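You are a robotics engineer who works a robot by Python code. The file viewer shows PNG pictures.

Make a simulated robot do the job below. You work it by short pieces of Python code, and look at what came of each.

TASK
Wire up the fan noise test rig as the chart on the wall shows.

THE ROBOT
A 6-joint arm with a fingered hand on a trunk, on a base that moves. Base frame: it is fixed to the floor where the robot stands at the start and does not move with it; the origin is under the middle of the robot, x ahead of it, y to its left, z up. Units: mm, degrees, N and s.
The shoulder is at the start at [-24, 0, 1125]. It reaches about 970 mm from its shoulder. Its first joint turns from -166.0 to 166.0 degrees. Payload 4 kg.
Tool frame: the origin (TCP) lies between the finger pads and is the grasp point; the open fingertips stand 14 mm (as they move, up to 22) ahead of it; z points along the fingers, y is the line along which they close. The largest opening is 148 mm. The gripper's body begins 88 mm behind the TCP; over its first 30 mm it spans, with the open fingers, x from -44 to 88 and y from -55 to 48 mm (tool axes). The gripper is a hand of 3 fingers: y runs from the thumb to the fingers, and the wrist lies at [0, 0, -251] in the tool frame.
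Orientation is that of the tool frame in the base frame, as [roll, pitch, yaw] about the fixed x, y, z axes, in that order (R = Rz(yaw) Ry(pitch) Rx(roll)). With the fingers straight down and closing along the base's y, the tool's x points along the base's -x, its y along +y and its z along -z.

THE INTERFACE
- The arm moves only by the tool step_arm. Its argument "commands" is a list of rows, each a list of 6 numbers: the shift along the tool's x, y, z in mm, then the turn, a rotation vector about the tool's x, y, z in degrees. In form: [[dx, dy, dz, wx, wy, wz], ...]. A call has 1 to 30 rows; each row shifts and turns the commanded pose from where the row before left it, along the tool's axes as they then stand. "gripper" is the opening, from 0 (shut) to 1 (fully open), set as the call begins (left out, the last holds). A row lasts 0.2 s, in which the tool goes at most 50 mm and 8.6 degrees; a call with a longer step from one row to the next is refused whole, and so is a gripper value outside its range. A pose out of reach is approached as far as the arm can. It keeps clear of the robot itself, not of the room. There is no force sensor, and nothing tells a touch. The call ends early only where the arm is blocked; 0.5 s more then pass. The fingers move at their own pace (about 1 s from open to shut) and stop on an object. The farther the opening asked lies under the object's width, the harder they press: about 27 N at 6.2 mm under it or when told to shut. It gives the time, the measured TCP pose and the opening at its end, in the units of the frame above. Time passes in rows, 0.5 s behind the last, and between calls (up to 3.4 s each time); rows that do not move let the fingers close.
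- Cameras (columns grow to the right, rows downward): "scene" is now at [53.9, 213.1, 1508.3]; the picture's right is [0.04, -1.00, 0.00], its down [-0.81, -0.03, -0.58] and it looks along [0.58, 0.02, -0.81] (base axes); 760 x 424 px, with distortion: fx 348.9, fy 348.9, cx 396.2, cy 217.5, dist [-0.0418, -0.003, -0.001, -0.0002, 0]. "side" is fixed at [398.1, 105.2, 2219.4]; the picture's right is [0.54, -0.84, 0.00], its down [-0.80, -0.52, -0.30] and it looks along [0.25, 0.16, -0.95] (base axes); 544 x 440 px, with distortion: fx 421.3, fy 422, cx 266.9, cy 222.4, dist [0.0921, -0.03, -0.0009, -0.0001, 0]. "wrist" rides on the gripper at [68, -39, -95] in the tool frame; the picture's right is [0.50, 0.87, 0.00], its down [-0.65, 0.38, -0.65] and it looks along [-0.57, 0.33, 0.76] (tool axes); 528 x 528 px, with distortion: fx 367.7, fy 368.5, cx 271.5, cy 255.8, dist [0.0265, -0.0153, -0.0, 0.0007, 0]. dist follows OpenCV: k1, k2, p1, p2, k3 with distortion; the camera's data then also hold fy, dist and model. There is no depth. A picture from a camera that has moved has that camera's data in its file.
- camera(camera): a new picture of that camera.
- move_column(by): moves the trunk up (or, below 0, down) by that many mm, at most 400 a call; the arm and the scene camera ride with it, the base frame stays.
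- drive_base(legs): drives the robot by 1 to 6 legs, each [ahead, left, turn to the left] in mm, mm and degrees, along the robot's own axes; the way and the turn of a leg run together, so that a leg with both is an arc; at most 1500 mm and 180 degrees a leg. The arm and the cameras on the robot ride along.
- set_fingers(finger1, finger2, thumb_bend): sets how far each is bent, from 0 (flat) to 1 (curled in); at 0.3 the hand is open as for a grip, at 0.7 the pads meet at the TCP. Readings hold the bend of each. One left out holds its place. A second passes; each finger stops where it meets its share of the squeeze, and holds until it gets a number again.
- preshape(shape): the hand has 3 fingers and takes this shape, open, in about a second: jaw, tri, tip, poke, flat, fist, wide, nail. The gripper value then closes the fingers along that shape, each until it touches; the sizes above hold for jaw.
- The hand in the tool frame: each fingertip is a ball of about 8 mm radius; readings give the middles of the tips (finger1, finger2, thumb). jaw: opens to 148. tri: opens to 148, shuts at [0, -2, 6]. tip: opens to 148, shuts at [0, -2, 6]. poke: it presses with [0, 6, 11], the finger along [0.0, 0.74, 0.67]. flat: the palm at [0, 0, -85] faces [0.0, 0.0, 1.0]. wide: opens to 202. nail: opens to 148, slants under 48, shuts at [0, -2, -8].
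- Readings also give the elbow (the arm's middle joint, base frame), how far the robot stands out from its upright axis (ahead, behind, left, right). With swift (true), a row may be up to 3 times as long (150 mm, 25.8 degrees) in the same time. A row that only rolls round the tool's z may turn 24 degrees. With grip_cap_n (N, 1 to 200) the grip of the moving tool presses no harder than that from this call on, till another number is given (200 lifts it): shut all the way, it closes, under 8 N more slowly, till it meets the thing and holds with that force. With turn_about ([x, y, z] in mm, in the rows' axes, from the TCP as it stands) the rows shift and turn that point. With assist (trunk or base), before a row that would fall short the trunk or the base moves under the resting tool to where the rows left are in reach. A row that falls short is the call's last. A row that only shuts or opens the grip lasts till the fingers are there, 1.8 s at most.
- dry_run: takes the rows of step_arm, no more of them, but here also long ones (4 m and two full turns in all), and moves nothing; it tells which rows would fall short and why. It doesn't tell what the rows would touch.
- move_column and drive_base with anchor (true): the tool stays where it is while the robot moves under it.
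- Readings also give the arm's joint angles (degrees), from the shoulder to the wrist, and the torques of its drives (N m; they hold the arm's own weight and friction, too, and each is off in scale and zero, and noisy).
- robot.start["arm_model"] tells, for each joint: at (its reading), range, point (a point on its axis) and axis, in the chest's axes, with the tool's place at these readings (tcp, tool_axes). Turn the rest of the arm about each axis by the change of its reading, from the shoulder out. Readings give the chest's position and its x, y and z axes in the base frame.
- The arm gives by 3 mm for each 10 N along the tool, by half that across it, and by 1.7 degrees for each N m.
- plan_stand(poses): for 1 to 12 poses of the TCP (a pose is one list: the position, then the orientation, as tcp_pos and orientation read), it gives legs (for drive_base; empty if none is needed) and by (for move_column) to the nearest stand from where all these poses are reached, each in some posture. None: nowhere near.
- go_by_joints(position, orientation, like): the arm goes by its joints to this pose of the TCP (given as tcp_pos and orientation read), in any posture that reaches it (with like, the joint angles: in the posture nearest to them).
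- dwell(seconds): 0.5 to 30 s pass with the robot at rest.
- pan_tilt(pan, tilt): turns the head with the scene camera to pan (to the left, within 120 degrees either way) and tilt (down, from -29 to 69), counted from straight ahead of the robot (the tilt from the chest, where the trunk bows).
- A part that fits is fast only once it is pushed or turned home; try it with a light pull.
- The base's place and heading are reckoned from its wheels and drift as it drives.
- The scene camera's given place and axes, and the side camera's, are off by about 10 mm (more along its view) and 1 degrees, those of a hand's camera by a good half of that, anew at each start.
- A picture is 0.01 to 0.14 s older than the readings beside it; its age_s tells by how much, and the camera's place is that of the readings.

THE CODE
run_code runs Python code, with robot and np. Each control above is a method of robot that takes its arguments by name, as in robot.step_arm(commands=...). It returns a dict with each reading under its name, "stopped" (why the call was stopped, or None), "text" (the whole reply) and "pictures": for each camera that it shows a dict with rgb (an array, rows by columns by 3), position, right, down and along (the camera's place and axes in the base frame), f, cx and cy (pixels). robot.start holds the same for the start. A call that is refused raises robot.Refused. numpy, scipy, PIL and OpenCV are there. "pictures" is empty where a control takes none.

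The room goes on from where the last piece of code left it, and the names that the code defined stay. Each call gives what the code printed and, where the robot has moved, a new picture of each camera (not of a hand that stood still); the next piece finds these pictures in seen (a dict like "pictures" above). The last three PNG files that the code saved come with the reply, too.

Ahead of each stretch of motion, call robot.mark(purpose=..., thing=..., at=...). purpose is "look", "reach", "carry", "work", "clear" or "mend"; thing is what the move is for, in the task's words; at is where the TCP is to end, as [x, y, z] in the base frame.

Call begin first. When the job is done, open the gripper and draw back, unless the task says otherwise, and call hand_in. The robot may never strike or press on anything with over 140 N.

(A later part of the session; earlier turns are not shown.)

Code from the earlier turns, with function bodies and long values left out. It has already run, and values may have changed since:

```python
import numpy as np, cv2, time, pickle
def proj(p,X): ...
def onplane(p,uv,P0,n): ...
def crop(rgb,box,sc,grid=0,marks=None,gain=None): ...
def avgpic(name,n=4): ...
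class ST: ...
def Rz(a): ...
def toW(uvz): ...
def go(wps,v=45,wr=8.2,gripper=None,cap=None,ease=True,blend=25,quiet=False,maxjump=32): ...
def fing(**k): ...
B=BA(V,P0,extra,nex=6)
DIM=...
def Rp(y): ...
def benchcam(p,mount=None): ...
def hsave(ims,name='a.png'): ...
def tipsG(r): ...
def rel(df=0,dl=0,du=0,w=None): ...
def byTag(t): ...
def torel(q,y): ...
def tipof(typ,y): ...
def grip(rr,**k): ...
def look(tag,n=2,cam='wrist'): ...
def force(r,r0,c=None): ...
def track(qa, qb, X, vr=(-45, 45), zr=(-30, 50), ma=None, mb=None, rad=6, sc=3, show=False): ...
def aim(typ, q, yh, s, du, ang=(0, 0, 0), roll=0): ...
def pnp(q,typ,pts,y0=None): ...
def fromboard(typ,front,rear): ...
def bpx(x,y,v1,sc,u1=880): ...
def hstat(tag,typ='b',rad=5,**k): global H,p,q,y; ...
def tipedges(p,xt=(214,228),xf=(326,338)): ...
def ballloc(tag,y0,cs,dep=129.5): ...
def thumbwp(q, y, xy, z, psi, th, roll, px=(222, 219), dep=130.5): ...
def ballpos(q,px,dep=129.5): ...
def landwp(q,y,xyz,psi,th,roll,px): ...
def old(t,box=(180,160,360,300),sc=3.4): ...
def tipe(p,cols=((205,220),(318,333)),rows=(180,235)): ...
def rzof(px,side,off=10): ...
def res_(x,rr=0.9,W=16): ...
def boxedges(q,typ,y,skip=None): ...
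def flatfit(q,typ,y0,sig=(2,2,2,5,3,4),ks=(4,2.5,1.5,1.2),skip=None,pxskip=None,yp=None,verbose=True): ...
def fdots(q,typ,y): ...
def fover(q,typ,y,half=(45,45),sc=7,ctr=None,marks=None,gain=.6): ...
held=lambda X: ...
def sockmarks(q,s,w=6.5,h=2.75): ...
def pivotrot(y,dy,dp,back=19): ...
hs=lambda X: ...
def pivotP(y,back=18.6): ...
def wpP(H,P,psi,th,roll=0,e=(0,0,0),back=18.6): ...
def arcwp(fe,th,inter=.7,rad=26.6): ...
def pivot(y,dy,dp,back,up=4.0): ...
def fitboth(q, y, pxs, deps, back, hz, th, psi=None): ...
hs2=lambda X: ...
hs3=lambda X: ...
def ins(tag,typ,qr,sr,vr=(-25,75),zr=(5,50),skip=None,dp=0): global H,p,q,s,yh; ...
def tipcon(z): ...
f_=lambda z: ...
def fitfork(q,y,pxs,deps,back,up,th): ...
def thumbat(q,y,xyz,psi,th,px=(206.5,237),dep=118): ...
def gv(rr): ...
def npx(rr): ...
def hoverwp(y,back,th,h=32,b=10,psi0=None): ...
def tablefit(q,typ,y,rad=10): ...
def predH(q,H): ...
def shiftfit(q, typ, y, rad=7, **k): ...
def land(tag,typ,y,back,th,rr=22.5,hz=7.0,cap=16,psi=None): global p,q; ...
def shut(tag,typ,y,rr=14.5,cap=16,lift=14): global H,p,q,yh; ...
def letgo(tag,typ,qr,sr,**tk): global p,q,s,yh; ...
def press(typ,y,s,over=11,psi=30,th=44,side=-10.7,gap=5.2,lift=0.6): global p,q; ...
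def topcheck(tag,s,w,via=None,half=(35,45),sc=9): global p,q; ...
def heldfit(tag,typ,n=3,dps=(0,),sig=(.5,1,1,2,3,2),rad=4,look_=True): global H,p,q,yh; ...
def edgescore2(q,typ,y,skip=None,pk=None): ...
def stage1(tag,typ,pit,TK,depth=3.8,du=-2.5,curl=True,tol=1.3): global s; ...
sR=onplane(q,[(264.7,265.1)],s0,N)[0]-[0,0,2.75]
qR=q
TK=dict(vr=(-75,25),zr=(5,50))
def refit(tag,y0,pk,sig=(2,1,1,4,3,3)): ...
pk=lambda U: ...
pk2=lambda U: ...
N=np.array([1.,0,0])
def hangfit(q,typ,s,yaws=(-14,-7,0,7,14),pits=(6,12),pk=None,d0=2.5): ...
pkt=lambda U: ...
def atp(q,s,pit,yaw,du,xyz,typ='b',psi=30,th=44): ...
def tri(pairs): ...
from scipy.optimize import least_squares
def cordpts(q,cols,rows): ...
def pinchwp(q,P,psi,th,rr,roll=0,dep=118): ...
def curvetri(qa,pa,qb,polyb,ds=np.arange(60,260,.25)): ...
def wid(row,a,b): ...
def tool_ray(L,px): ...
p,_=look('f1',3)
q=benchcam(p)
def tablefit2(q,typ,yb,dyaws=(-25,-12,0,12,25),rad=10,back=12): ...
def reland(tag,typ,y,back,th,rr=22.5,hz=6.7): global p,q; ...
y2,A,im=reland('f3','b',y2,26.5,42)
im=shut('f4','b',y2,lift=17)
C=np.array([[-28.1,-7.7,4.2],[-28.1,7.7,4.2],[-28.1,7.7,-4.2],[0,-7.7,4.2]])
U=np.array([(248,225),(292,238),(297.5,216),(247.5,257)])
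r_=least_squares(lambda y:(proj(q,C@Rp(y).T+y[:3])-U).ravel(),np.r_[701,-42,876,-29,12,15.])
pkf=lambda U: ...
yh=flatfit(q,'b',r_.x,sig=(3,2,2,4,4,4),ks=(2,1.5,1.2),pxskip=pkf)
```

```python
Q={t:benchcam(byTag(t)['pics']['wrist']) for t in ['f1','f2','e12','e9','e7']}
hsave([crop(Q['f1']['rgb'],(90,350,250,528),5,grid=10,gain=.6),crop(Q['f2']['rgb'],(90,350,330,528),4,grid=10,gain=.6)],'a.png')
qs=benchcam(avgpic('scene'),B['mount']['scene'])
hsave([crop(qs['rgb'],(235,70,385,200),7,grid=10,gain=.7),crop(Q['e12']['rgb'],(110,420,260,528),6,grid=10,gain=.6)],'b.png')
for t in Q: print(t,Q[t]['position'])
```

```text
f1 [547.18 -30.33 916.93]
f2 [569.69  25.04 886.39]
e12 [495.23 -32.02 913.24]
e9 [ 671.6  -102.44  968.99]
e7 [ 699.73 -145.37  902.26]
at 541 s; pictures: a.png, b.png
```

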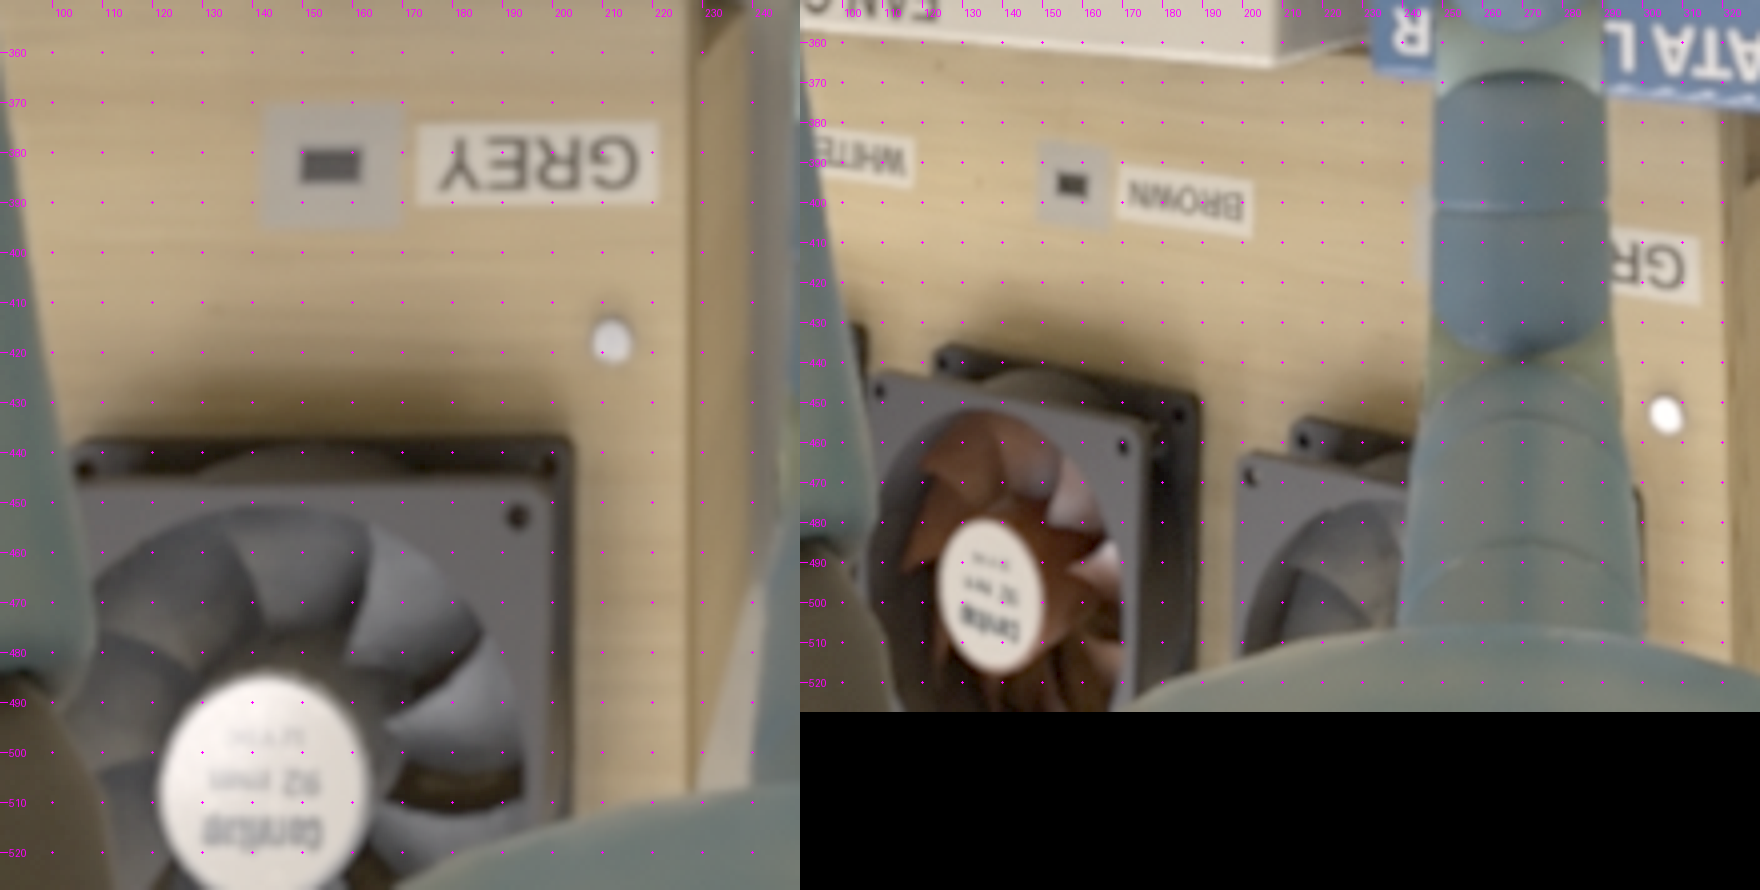

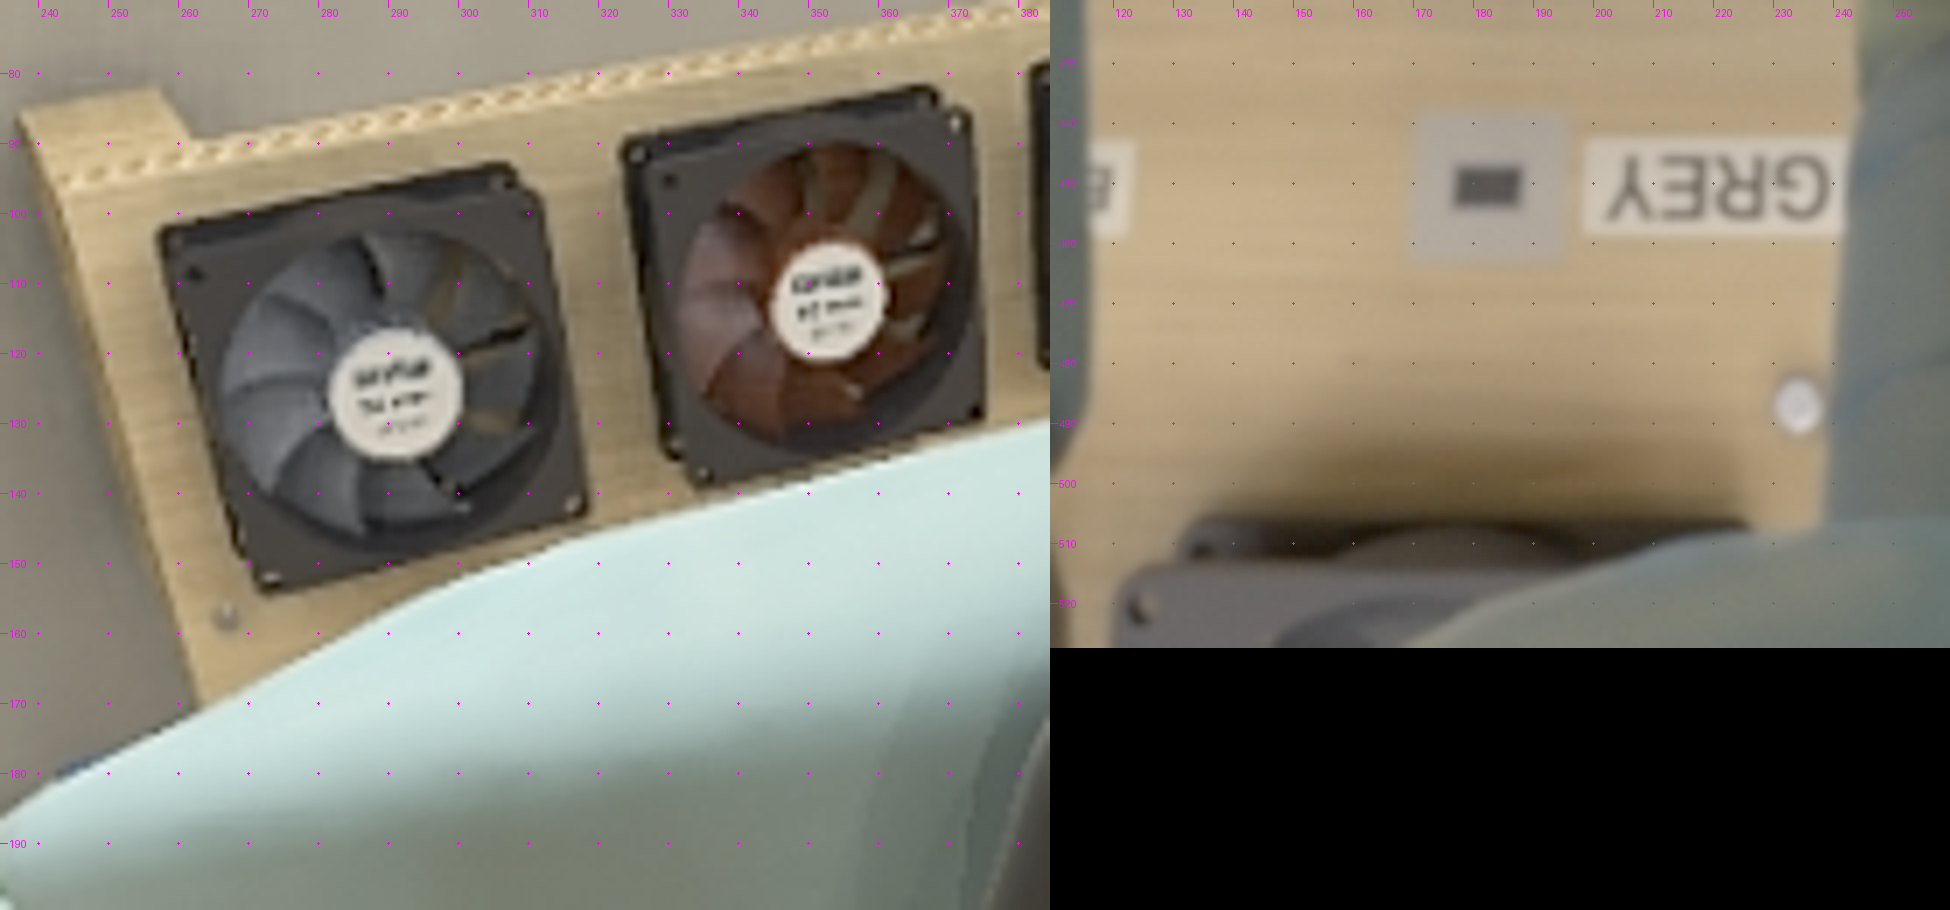

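```python
print('sock',tri([(Q['f1'],(155.7,382.8)),(Q['e12'],(182.5,450.7)),(Q['e9'],(170.5,472))]))
print('screw',tri([(Q['f1'],(212,417.7)),(Q['f2'],(306,453)),(Q['e12'],(234.3,487))]))
for ub in (890,893,896):
    P0=np.array([ub,0,0.]); print(ub,'sock',onplane(Q['f1'],[(155.7,382.8),(149.5,379.5),(162,386.2)],P0,N).ravel(),'rear corner',onplane(Q['f1'],[(204,436.5),(104,437.5)],P0,N).ravel(),'front',onplane(Q['f1'],[(199,446.5)],P0-[25,0,0],N).ravel())
    print('   brown',onplane(Q['f2'],[(157.3,395.7),(189.5,447.5),(124,435)],P0,N).ravel(),onplane(Q['f2'],[(175,456),(106,441.5)],P0-[25,0,0],N).ravel())
```

```text
sock (array([ 905.37, -158.46,  990.74]), [array([ 0.3, -0.5]), array([-0.5,  0.6]), array([ 0.4, -0.1])])
screw (array([ 883.2 , -100.02, 1015.99]), [array([-0.2, -0.3]), array([0.1, 0.3]), array([0., 0.])])
890 sock [ 890.   -153.24  987.99  890.   -159.05  985.06  890.   -147.34  991.  ] rear corner [ 890.   -108.31 1034.03  890.   -198.82 1034.79] front [ 865.   -106.67 1033.21]
   brown [ 890.   -277.03  988.56  890.   -231.14 1034.68  890.   -324.8  1036.15] [ 865.   -228.39 1033.53  865.   -323.79 1034.85]
893 sock [ 893.   -154.31  988.62  893.   -160.18  985.66  893.   -148.37  991.65] rear corner [ 893.   -108.99 1035.05  893.   -200.29 1035.82] front [ 868.   -107.39 1034.3 ]
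   brown [ 893.   -279.86  989.52  893.   -233.54 1036.07  893.   -328.07 1037.55] [ 868.   -230.97 1035.02  868.   -327.33 1036.36]
896 sock [ 896.   -155.39  989.24  896.   -161.31  986.26  896.   -149.39  992.3 ] rear corner [ 896.   -109.68 1036.08  896.   -201.77 1036.85] front [ 871.   -108.11 1035.4 ]
   brown [ 896.   -282.69  990.48  896.   -235.94 1037.46  896.   -331.35 1038.95] [ 871.   -233.54 1036.52  871.   -330.88 1037.87]
at 541 s; pictures: none, as the robot has not moved
```

```python
def tipsP(tag,y,px=None):
    L=byTag(tag); qq=benchcam(L['pics']['wrist']); r=L['r']; pp=L['pics']['wrist']
    from scipy.spatial.transform import Rotation as Rot
    R=Rot.from_euler('xyz',r['orientation'],degrees=True).as_matrix(); Tw=np.array(r['fingertips'])@R.T+r['tcp_pos']
    Tc=(Tw-pp['position'])@np.array([pp['right'],pp['down'],pp['along']]).T
    Tb=qq['position']+Tc@np.array([qq['right'],qq['down'],qq['along']])
    return (Tb-y[:3])@Rp(y), proj(qq,Tb),Tc[:,2]
print('now',*tipsP('f4',yh),sep='\n')
print('f3',*tipsP('f3',y2),sep='\n')
for t,y_ in [('e5b',np.array([841.89,-80.81,895.35,1.01,5.35,-.19])),('e5e',np.array([843.74,-79.16,896.82,.06,5.46,1.07])),('e5f',np.array([848.58,-79.34,895.22,2.38,10.96,-4.64]))]:
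    print(t,*tipsP(t,y_),sep='\n')
```

```text
now
[[-32.85  17.93   9.84]
 [-23.01   6.3   20.76]
 [-35.05 -11.14  13.37]]
[[321.13 255.35]
 [274.77 286.75]
 [228.67 239.17]]
[115.84 121.56 113.58]
f3
[[-36.13  20.22   5.89]
 [-11.58   1.44  27.45]
 [-37.18 -18.85   6.93]]
[[334.89 235.06]
 [271.87 307.49]
 [203.08 238.62]]
[109.78 131.33 108.38]
e5b
[[-28.39  17.41   8.92]
 [-59.59   5.62  33.43]
 [-29.64 -10.21   9.36]]
[[323.94 244.31]
 [280.13 311.44]
 [231.29 244.05]]
[109.7   73.53 109.91]
e5e
[[-27.74  16.62   6.81]
 [-58.6    7.39  32.78]
 [-29.9  -11.8    9.57]]
[[317.5  240.55]
 [270.43 304.89]
 [222.13 237.75]]
[110.58  74.45 110.28]
e5f
[[-21.87  16.52  12.9 ]
 [-50.48   5.86  40.83]
 [-24.93 -11.95  13.24]]
[[318.14 246.82]
 [270.47 315.13]
 [221.68 243.88]]
[109.31  73.16 109.01]
at 541 s; pictures: none, as the robot has not moved
```

```python
g=np.array([677.5,-33,870.5,-27.6,36,-.2])
robot.mark(purpose='mend',thing='blue plug, tilted in the pinch',at=list(np.round(toW(g[:3]),0)))
go([g],v=6,wr=4)
grip(22.5)
p,_=look('f5',3); q=benchcam(p); y2=tablefit2(q,'b',y2,dyaws=(-12,0,12),rad=12)
A=np.array([(ballpos(q,(px[0],px[1]+1.5),117)-y2[:3]+[0,0,DIM['b']['H']/2])@Rz(y2[3]) for px in npx(22.5)]); print(A.ravel(),tipe(p))
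hsave([fover(q,'b',y2,(70,45),7,ctr=(267,235))])
```

```text
t 541.7 4 rows; at [677.5 -33.  870.5 -27.6  36.   -0.2] err [-1.77  3.14  1.67  0.4  -0.28  0.33] q [-31.2, 11.6, 0.0, 108.9, -58.6, 42.3, 38.3]
t 542.9 [-12.27  19.55  -8.2   21.83   0.21  -7.9  -10.73 -19.79  -7.8 ]
table [702.24 -44.13 860.95 -29.91  -0.67  -0.47] score 42.7
[-29.94 -20.76  12.07 -31.84  17.99  12.18] [195.  207.8]
at 543 s; pictures: scene, wrist, side, a.png
```

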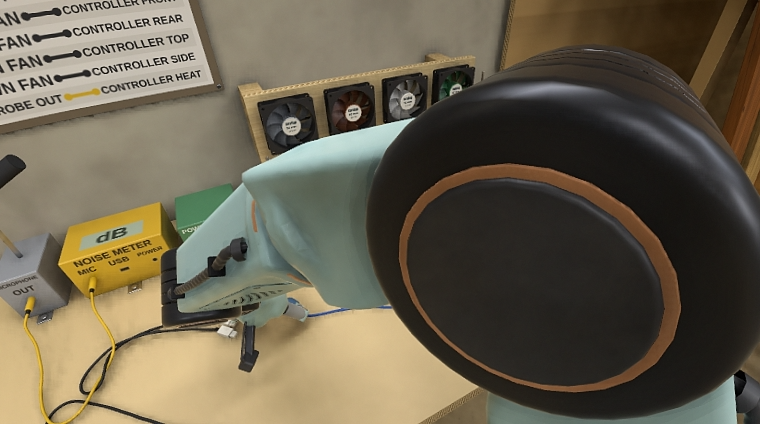

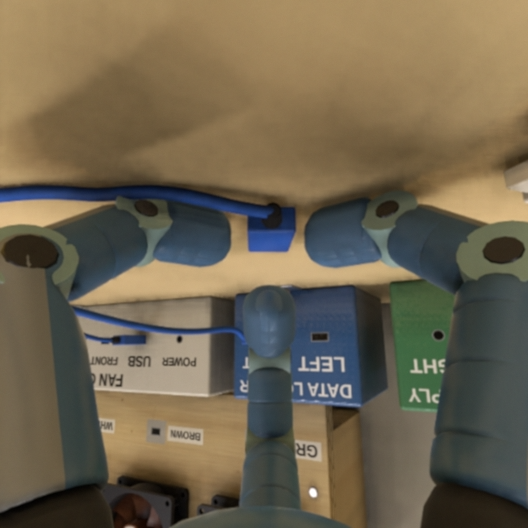

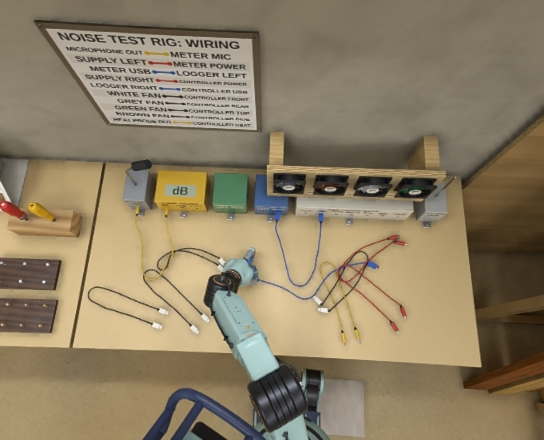

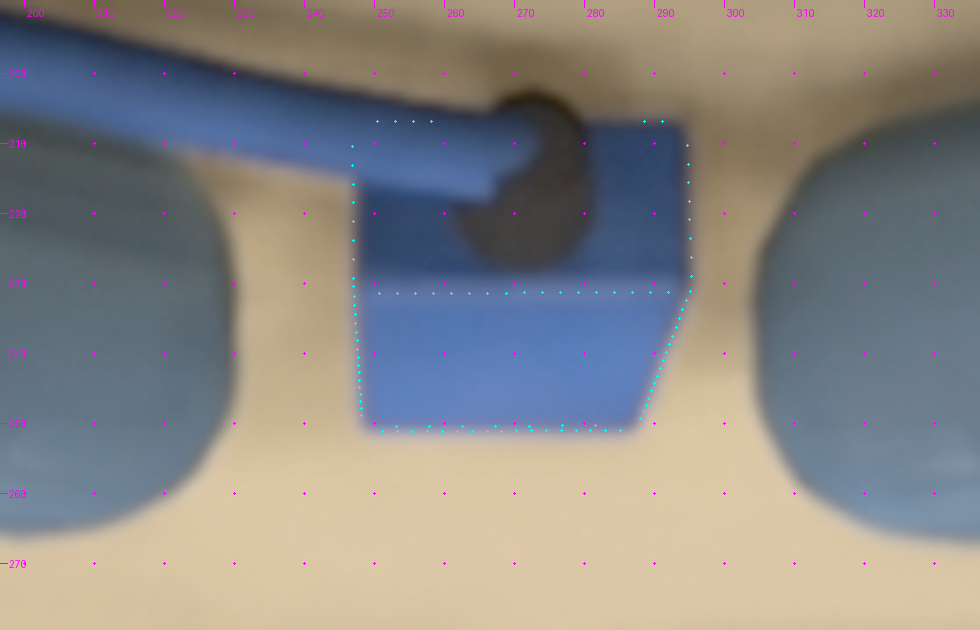

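```python
g=fitboth(q,y2,npx(22.5),[117,117],25,7,36); print(g)
robot.mark(purpose='reach',thing='blue plug',at=list(np.round(toW(g[:3]),0)))
go([rel(0.5,0,5,g),g],v=[5,4],wr=4,blend=1)
p,_=look('f6',3); q=benchcam(p); y2=shiftfit(q,'b',y2,rad=4,sig=(2,3,3,3,.5,1),ks=(2.5,1.5,1.2))
A=np.array([(ballpos(q,(px[0],px[1]+1.5),117)-y2[:3]+[0,0,DIM['b']['H']/2])@Rz(y2[3]) for px in npx(22.5)]); print(A.ravel(),tipe(p))
hsave([fover(q,'b',y2,(70,45),6,ctr=(267,235)),crop(byTag('e2')['pics']['wrist']['rgb'],(197,190,337,280),6,grid=10,gain=.6)])
```

```text
[683.28 -34.89 865.84 -30.4   36.    -0.37]
t 544.0 5 rows; at [683.28 -34.89 865.84 -30.4   36.    -0.37] err [-1.28  1.74  3.93  0.35 -0.28 -0.03] q [-31.1, 13.3, 0.0, 106.7, -57.5, 44.5, 39.0]
flat [702.72 -43.2  859.93 -30.72  -0.45  -0.75] +- [0.36 0.22 0.11 0.21 0.19 0.46] n 87 med 0.07
[-24.54 -20.06  10.34 -25.04  18.72  10.07] [197.8 207.8]
at 544 s; pictures: scene, wrist, side, a.png
```

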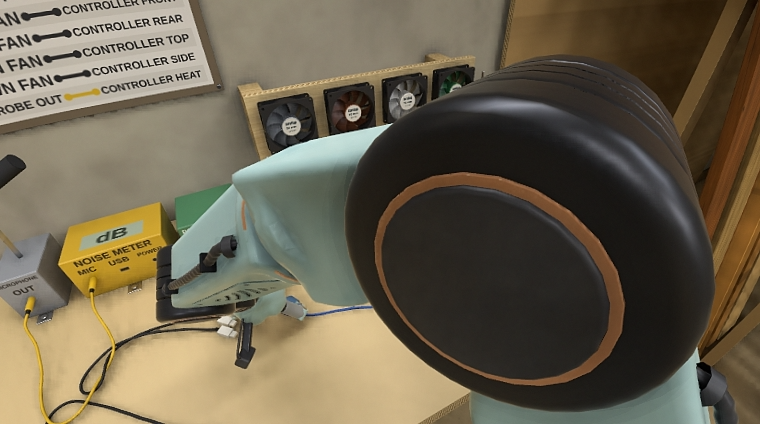

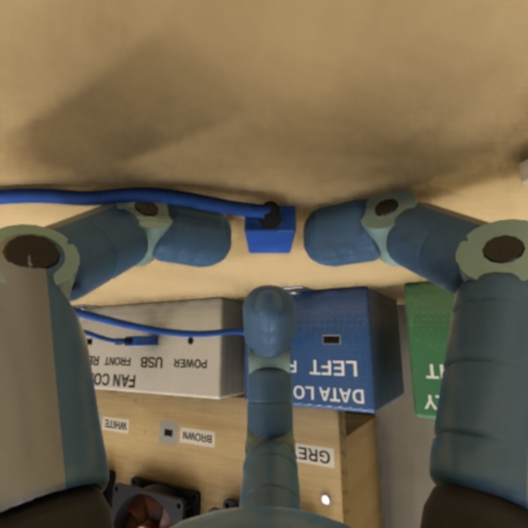

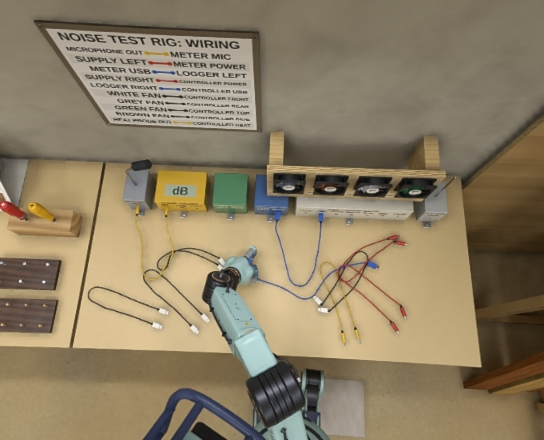

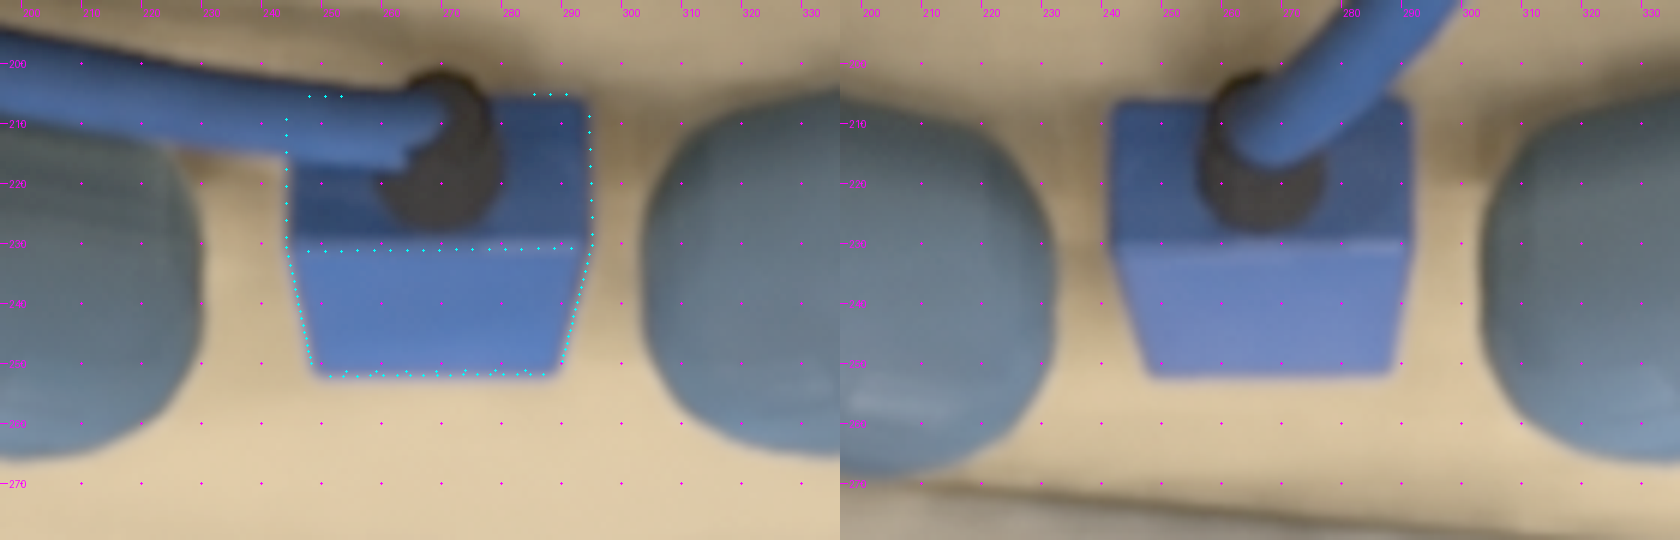

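```python
robot.mark(purpose='carry',thing='blue plug to LOGGER LEFT',at=list(np.round(toW(np.array([800,-80,902.])),0)))
go([rel(0,0,-1.2)],v=6,gripper=gv(14.5),cap=16)
im=shut('f7','b',y2,lift=17); print(yh); hsave([im])
```

```text
t 544.7 1 rows; at [683.28 -34.89 864.64 -30.4   36.    -0.37] err [-2.53  2.96  4.06  0.3  -0.41 -0.04] q [-31.1, 13.3, 0.0, 106.7, -57.5, 44.4, 39.1]
t 545.4 [  1.47  13.35  -9.3    2.79  -0.57 -15.3   -6.85 -12.67  -8.6 ]
t 546.5 4 rows; at [683.28 -34.89 881.64 -30.4   36.    -0.37] err [-1.02  2.76  1.74  0.3  -0.31  0.1 ] q [-31.2, 12.0, 0.0, 105.9, -55.9, 45.7, 36.9]
flat [704.75 -42.89 875.4  -30.14   0.11   3.37] +- [0.6  0.42 0.18 0.44 0.24 0.66] n 53 med 0.19
tips [ -4.64  14.57  -6.4   10.62  -0.01  -8.7   -7.55 -13.08  -7.1 ] width 10.0 theta_eff 35.88802991736837 pinch [-22.29  -1.66   6.02]
[704.75 -42.89 875.4  -30.14   0.11   3.37]
at 547 s; pictures: scene, wrist, side, a.png
```

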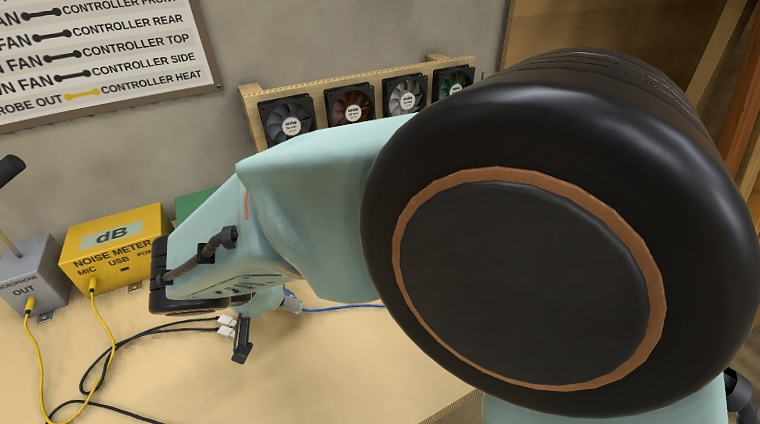

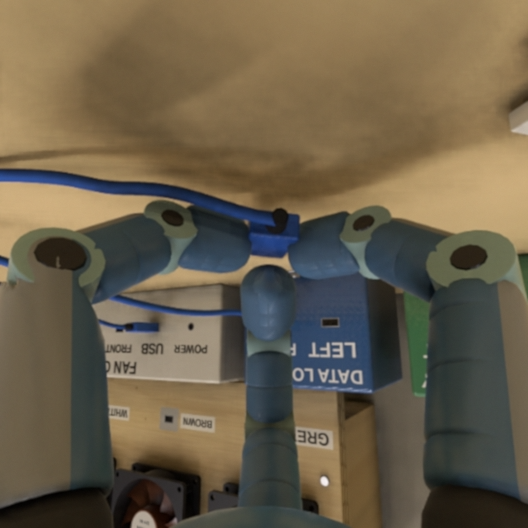

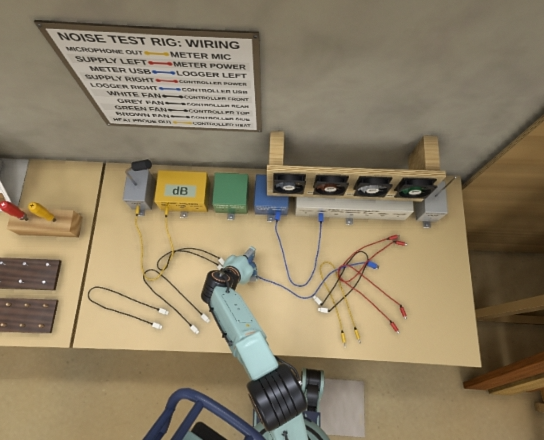

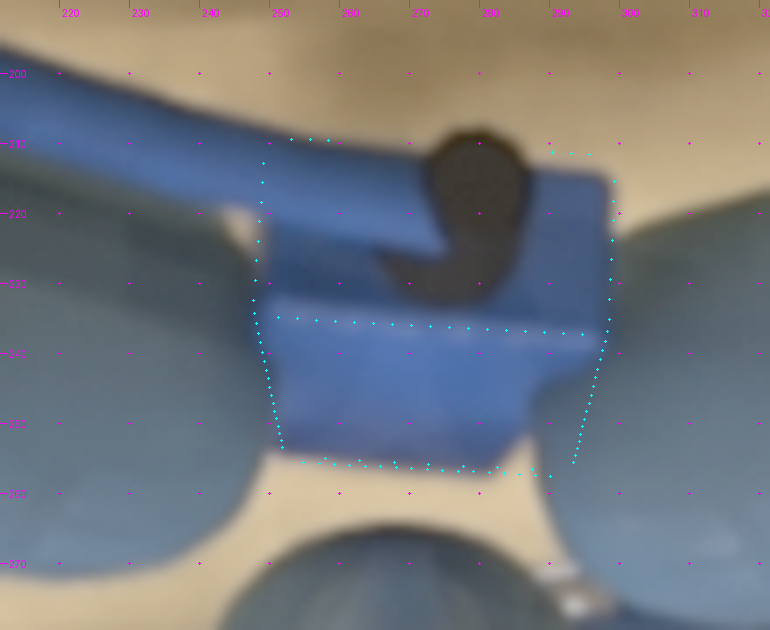

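```python
C=np.array([[-28.1,-7.7,4.2],[-28.1,7.7,4.2],[-28.1,7.7,-4.2],[0,7.7,4.2]])
U=np.array([(248.5,232.5),(297,238),(299,214.5),(282.5,257.5)])
r_=least_squares(lambda y:(proj(q,C@Rp(y).T+y[:3])-U).ravel(),yh); print(r_.x,np.abs(r_.fun).max())
pkf=lambda U:(np.hypot(U[:,0]-268,U[:,1]-294)<30)|((U[:,0]>286)&(U[:,1]>241))|((U[:,0]<254)&(U[:,1]>200))|((U[:,0]<272)&(U[:,1]<226))
yh=flatfit(q,'b',r_.x,sig=(3,2,2,4,4,4),ks=(2,1.5,1.2),pxskip=pkf); H=torel(q,yh); print('theta_eff',ST.w[4]-yh[4],'pinch',(ballpos(q,(267.5,246),120)-yh[:3])@Rp(yh))
hsave([fover(q,'b',yh,(55,45),9,ctr=(267,235))])
s0=np.array([856.3,-78.9,896.6]); w=aim('b',q,yh,s0+[0,0,-2],-24,ang=(0,1,0)); print(w)
```

```text
[704.3  -46.66 874.56 -37.65  -0.41   5.71] 0.6873835080959338
flat [703.72 -46.91 874.89 -38.95  -0.32   4.03] +- [2.26 1.23 0.58 0.49 0.38 0.84] n 43 med 0.14
theta_eff 36.31942100357116 pinch [-23.49  -1.18   6.35]
[799.87 -81.21 900.23   8.85  36.41  -4.58]
at 547 s; pictures: a.png
```

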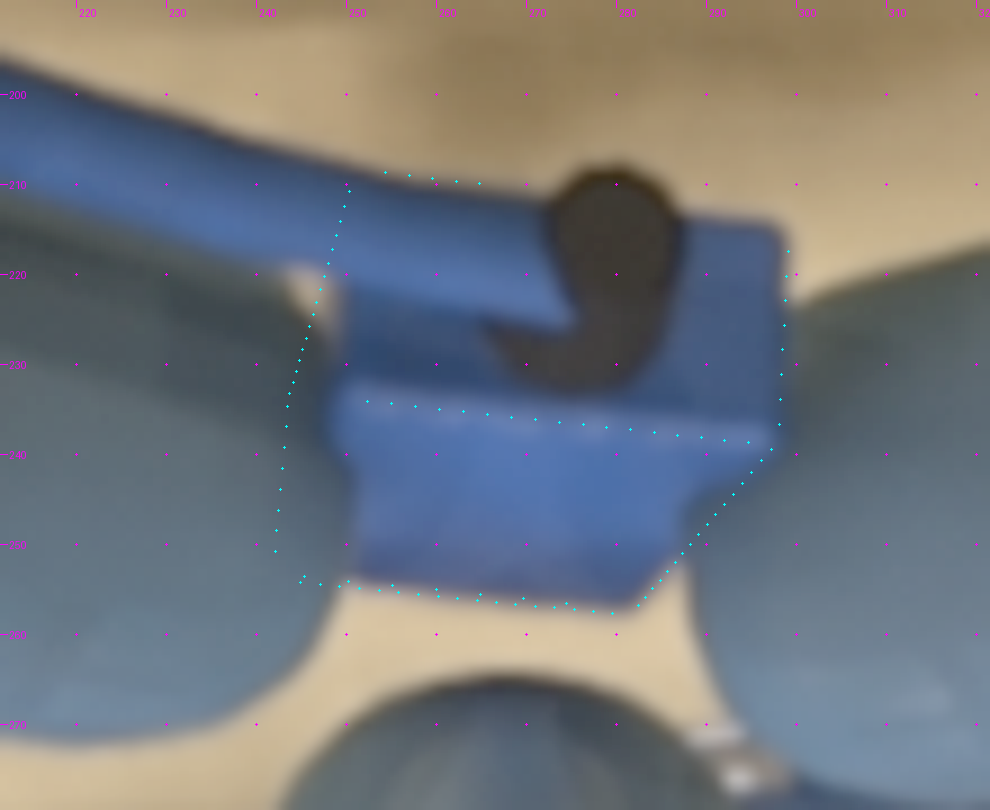

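```python
go([np.array([760,-25,898,-10,36,-2]),np.array([795,-35,902,0,36,-4]),w],v=[24,20,14],wr=6,maxjump=36,blend=20)
p,_=look('f8',3); q=benchcam(p)
hsave([fover(q,'b',predH(q,H),(55,50),9,ctr=(267,240))]); print(tipsG(ST.r).ravel())
```

```text
t 548.8 10 rows; at [799.87 -81.21 900.23   8.85  36.41  -4.58] err [-0.45  2.7   1.6   0.37 -0.09  0.27] q [-13.2, 16.4, 0.0, 93.4, -18.8, 22.7, -44.9]
[ -5.15  14.29  -6.8   10.62  -0.01  -8.7   -7.64 -13.83  -6.5 ]
at 549 s; pictures: scene, wrist, side, a.png
```

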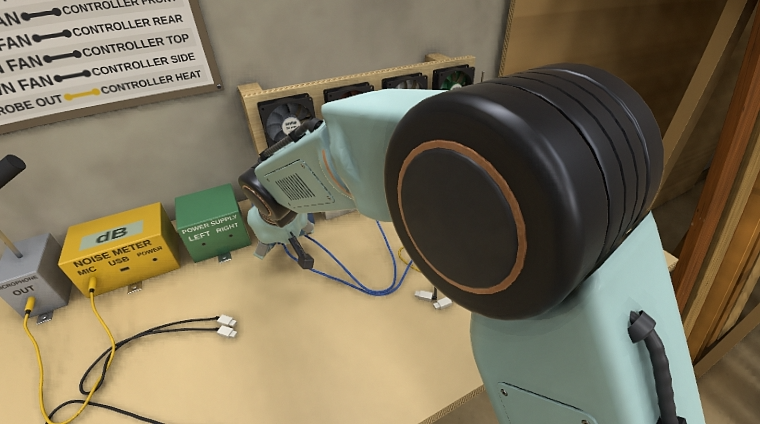

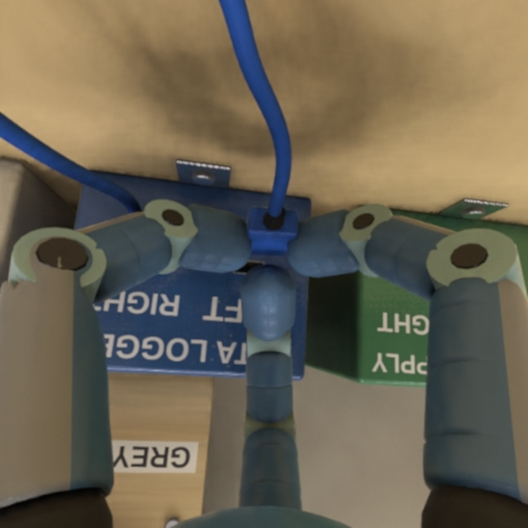

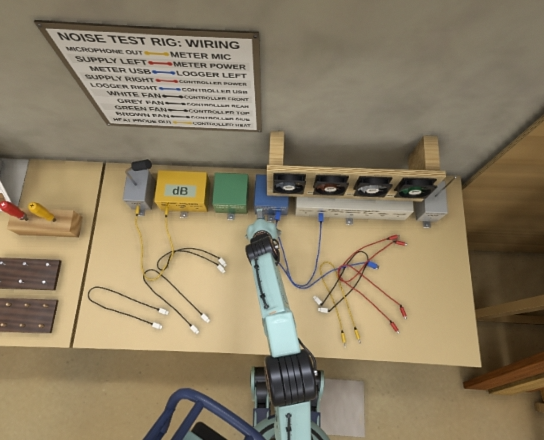

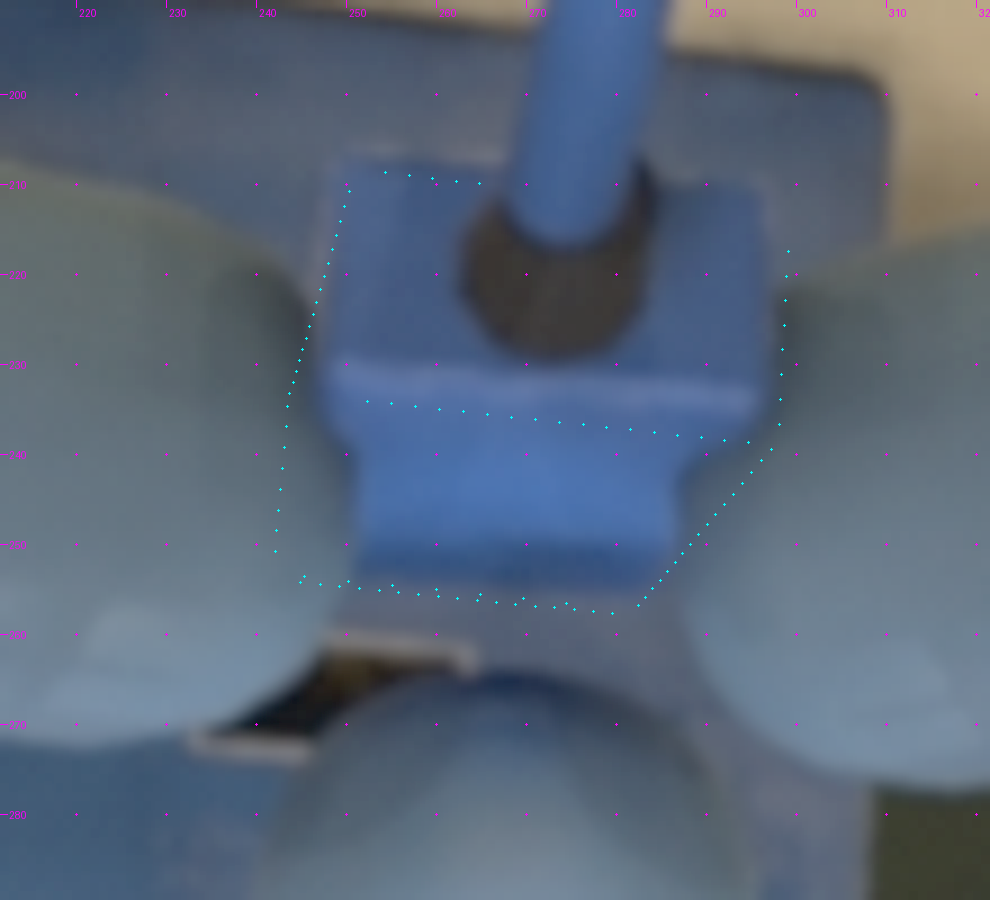

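```python
def cornerfit(q,typ,y0,pts,pk,sig=(3,2,2,4,4,4)):
    # pts: {'rtl':px,...} r/f rear/front, t/b top/bottom, l/r picture left/right
    D=DIM[typ]; e=D.get('rr',.9)*.3
    C=np.array([[-D['L'] if k[0]=='r' else 0,(D['W']/2-e)*(1 if k[2]=='r' else -1),(D['H']/2-e)*(1 if k[1]=='t' else -1)] for k in pts]); U=np.array(list(pts.values()),float)
    r_=least_squares(lambda y:np.r_[(proj(q,C@Rp(y).T+y[:3])-U).ravel(),(y[:3]-y0[:3])*.15],y0)
    y=flatfit(q,typ,r_.x,sig=sig,ks=(2,1.5,1.2),pxskip=pk,verbose=False); print('corners',r_.x,'res %.1f'%np.abs(r_.fun).max(),'edges',y); return y
pkf=lambda U:(np.hypot(U[:,0]-268,U[:,1]-294)<31)|((U[:,0]>285)&(U[:,1]>236))|((U[:,0]<254)&(U[:,1]>222))
yh=cornerfit(q,'b',predH(q,H),dict(rtl=(247.5,230),rtr=(296,233.5),rbr=(296.3,210.5),rbl=(249,207),ftr=(283.5,255.5)),pkf); H=torel(q,yh)
s=track(qR,q,sR,**TK); print(s,tipof('b',yh)-s,'theta_eff',ST.w[4]-yh[4])
hsave([fover(q,'b',yh,(55,50),9,ctr=(267,240),marks=sockmarks(q,s))])
```

```text
corners [825.92 -76.61 892.99   3.21   2.22  -1.48] res 0.7 edges [825.9  -76.72 892.98   2.68   2.35  -2.98]
track [-1.1   0.54] ncc 0.97 area 1299
[856.3  -79.98 897.16] [-22.51   3.63  -3.85] theta_eff 34.06291329415491
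at 549 s; pictures: a.png
```

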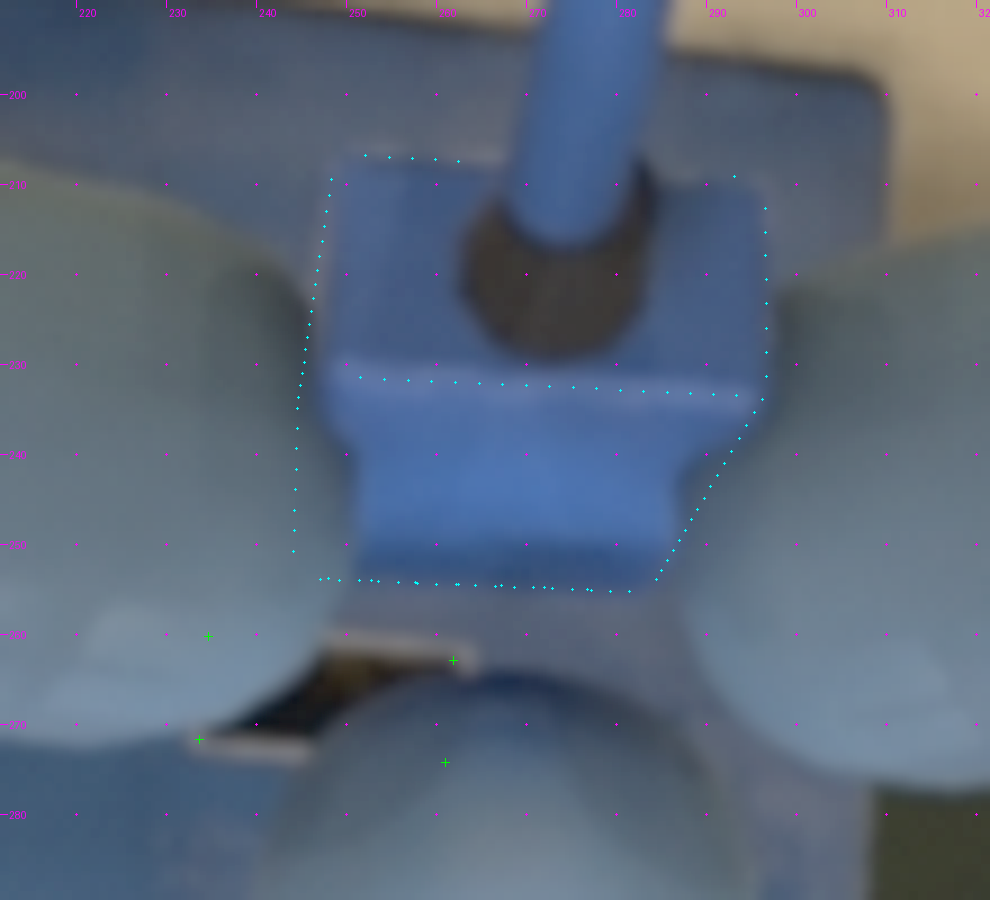

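```python
fing(finger2=1.0)
w=aim('b',q,yh,s,-3,ang=(-.6,4,0)); print(w)
go([rel(-8,0,0,w),w],v=[7,3.5],wr=3,cap=200)
p,_=look('f9',4); q=benchcam(p); s=track(qR,q,sR,**TK)
pkf=lambda U:(np.hypot(U[:,0]-266,U[:,1]-301)<44)|((U[:,0]>285)&(U[:,1]>234))|((U[:,0]<254)&(U[:,1]>222))
yh=shiftfit(q,'b',predH(q,H),rad=4,sig=(1.5,1.5,1.5,4,4,4),ks=(2.5,1.5,1.2),pxskip=pkf,verbose=False); print(yh,tipof('b',yh)-s,tipsG(ST.r).ravel())
hsave([fover(q,'b',yh,(45,45),10,ctr=(267,240),marks=sockmarks(q,s)),crop(p['rgb'],(222,195,312,285),10,grid=10,gain=.7)])
```

```text
bend [0.71, 0.86, 0.6] tips [ -5.15  14.29  -6.8   -6.55  -0.14 -23.8   -7.64 -13.83  -6.5 ] gap 12.2 
[818.85 -82.68 902.51   5.98  38.14  -1.69]
t 551.3 6 rows; at [818.85 -82.68 902.51   5.98  38.14  -1.69] err [-1.36  2.9   1.28  0.29  0.02  0.08] q [-12.3, 18.2, 0.0, 90.7, -16.7, 21.5, -43.6]
track [0.53 0.23] ncc 0.96 area 1346
[843.62 -78.2  895.96  -0.09   4.65   1.05] [-4.81  0.14 -0.26] [ -5.62  14.67  -6.6  -20.78   0.22 -44.9   -7.64 -13.83  -6.5 ]
at 551 s; pictures: scene, wrist, side, a.png
```

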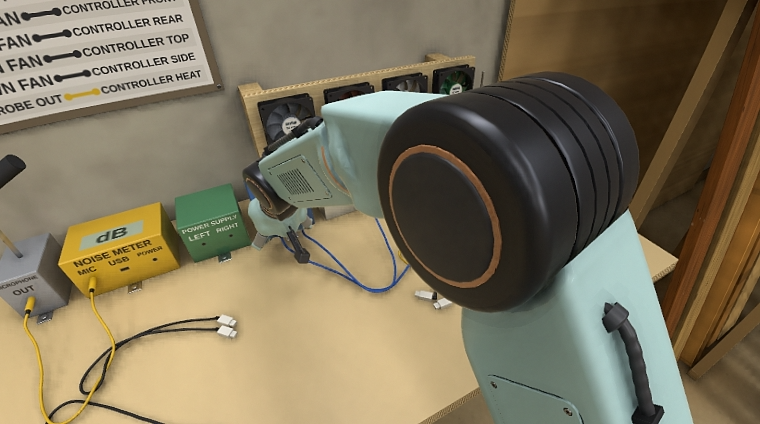

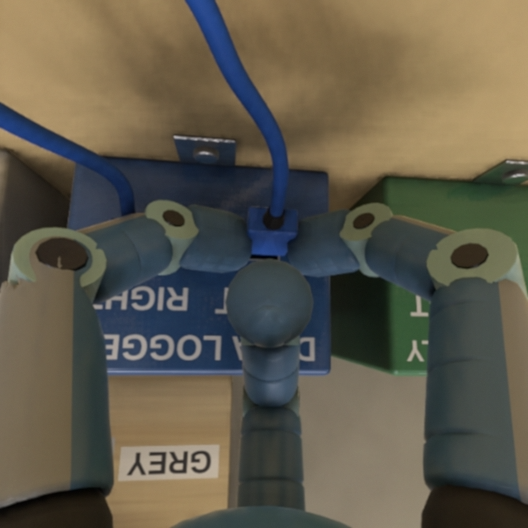

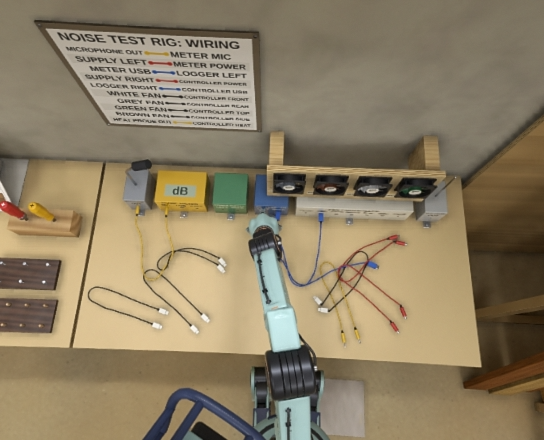

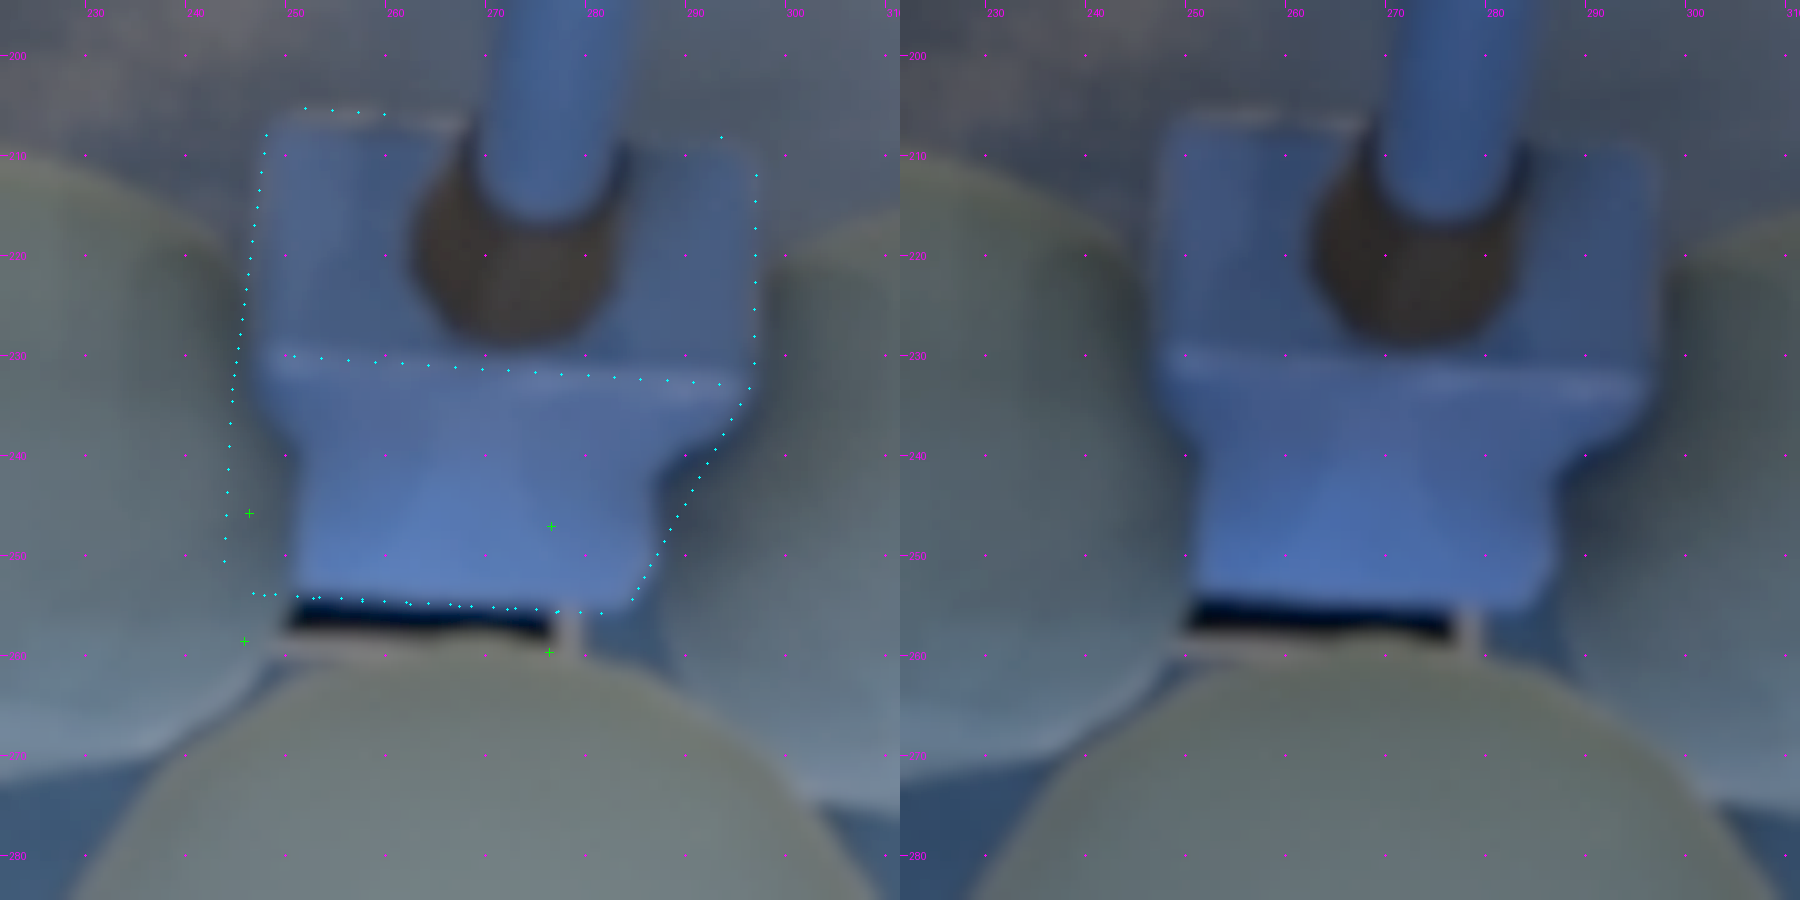

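```python
H=torel(q,yh); r0=ST.r; w0=ST.w.copy()
robot.mark(purpose='work',thing='blue plug into LOGGER LEFT',at=list(np.round(toW(w0[:3]+[8,0,0]),0)))
go([w0+[1,-.2,0,0,0,0],w0+[7.8,-.2,0,0,0,0]],v=2.2,blend=1)
p,_=look('f10',4); q=benchcam(p); s=track(qR,q,sR,**TK)
yh=shiftfit(q,'b',predH(q,H),rad=5,sig=(1.5,1.5,1.5,4,4,4),ks=(2.5,1.5,1.2),pxskip=pkf,verbose=False); print(yh,tipof('b',yh)-s,tipsG(ST.r).ravel(),force(ST.r,r0)[0])
hsave([fover(q,'b',yh,(45,45),10,ctr=(267,240),marks=sockmarks(q,s)),crop(p['rgb'],(222,195,312,285),10,grid=10,gain=.7)])
```

```text
t 553.1 6 rows; at [826.65 -82.88 902.51   5.98  38.14  -1.69] err [-2.53  3.74  1.72  0.09 -0.14  0.2 ] q [-12.3, 19.3, 0.0, 88.8, -16.3, 22.5, -43.9]
track [-0.35 -0.08] ncc 0.98 area 1201
[851.11 -78.83 895.78  -0.93   3.86  -0.84] [ 2.69  0.28 -0.23] [ -5.62  14.67  -6.6  -20.42   0.24 -46.2   -7.44 -12.68  -7.3 ] [ 4.85 -1.36  0.66]
at 553 s; pictures: scene, wrist, side, a.png
```

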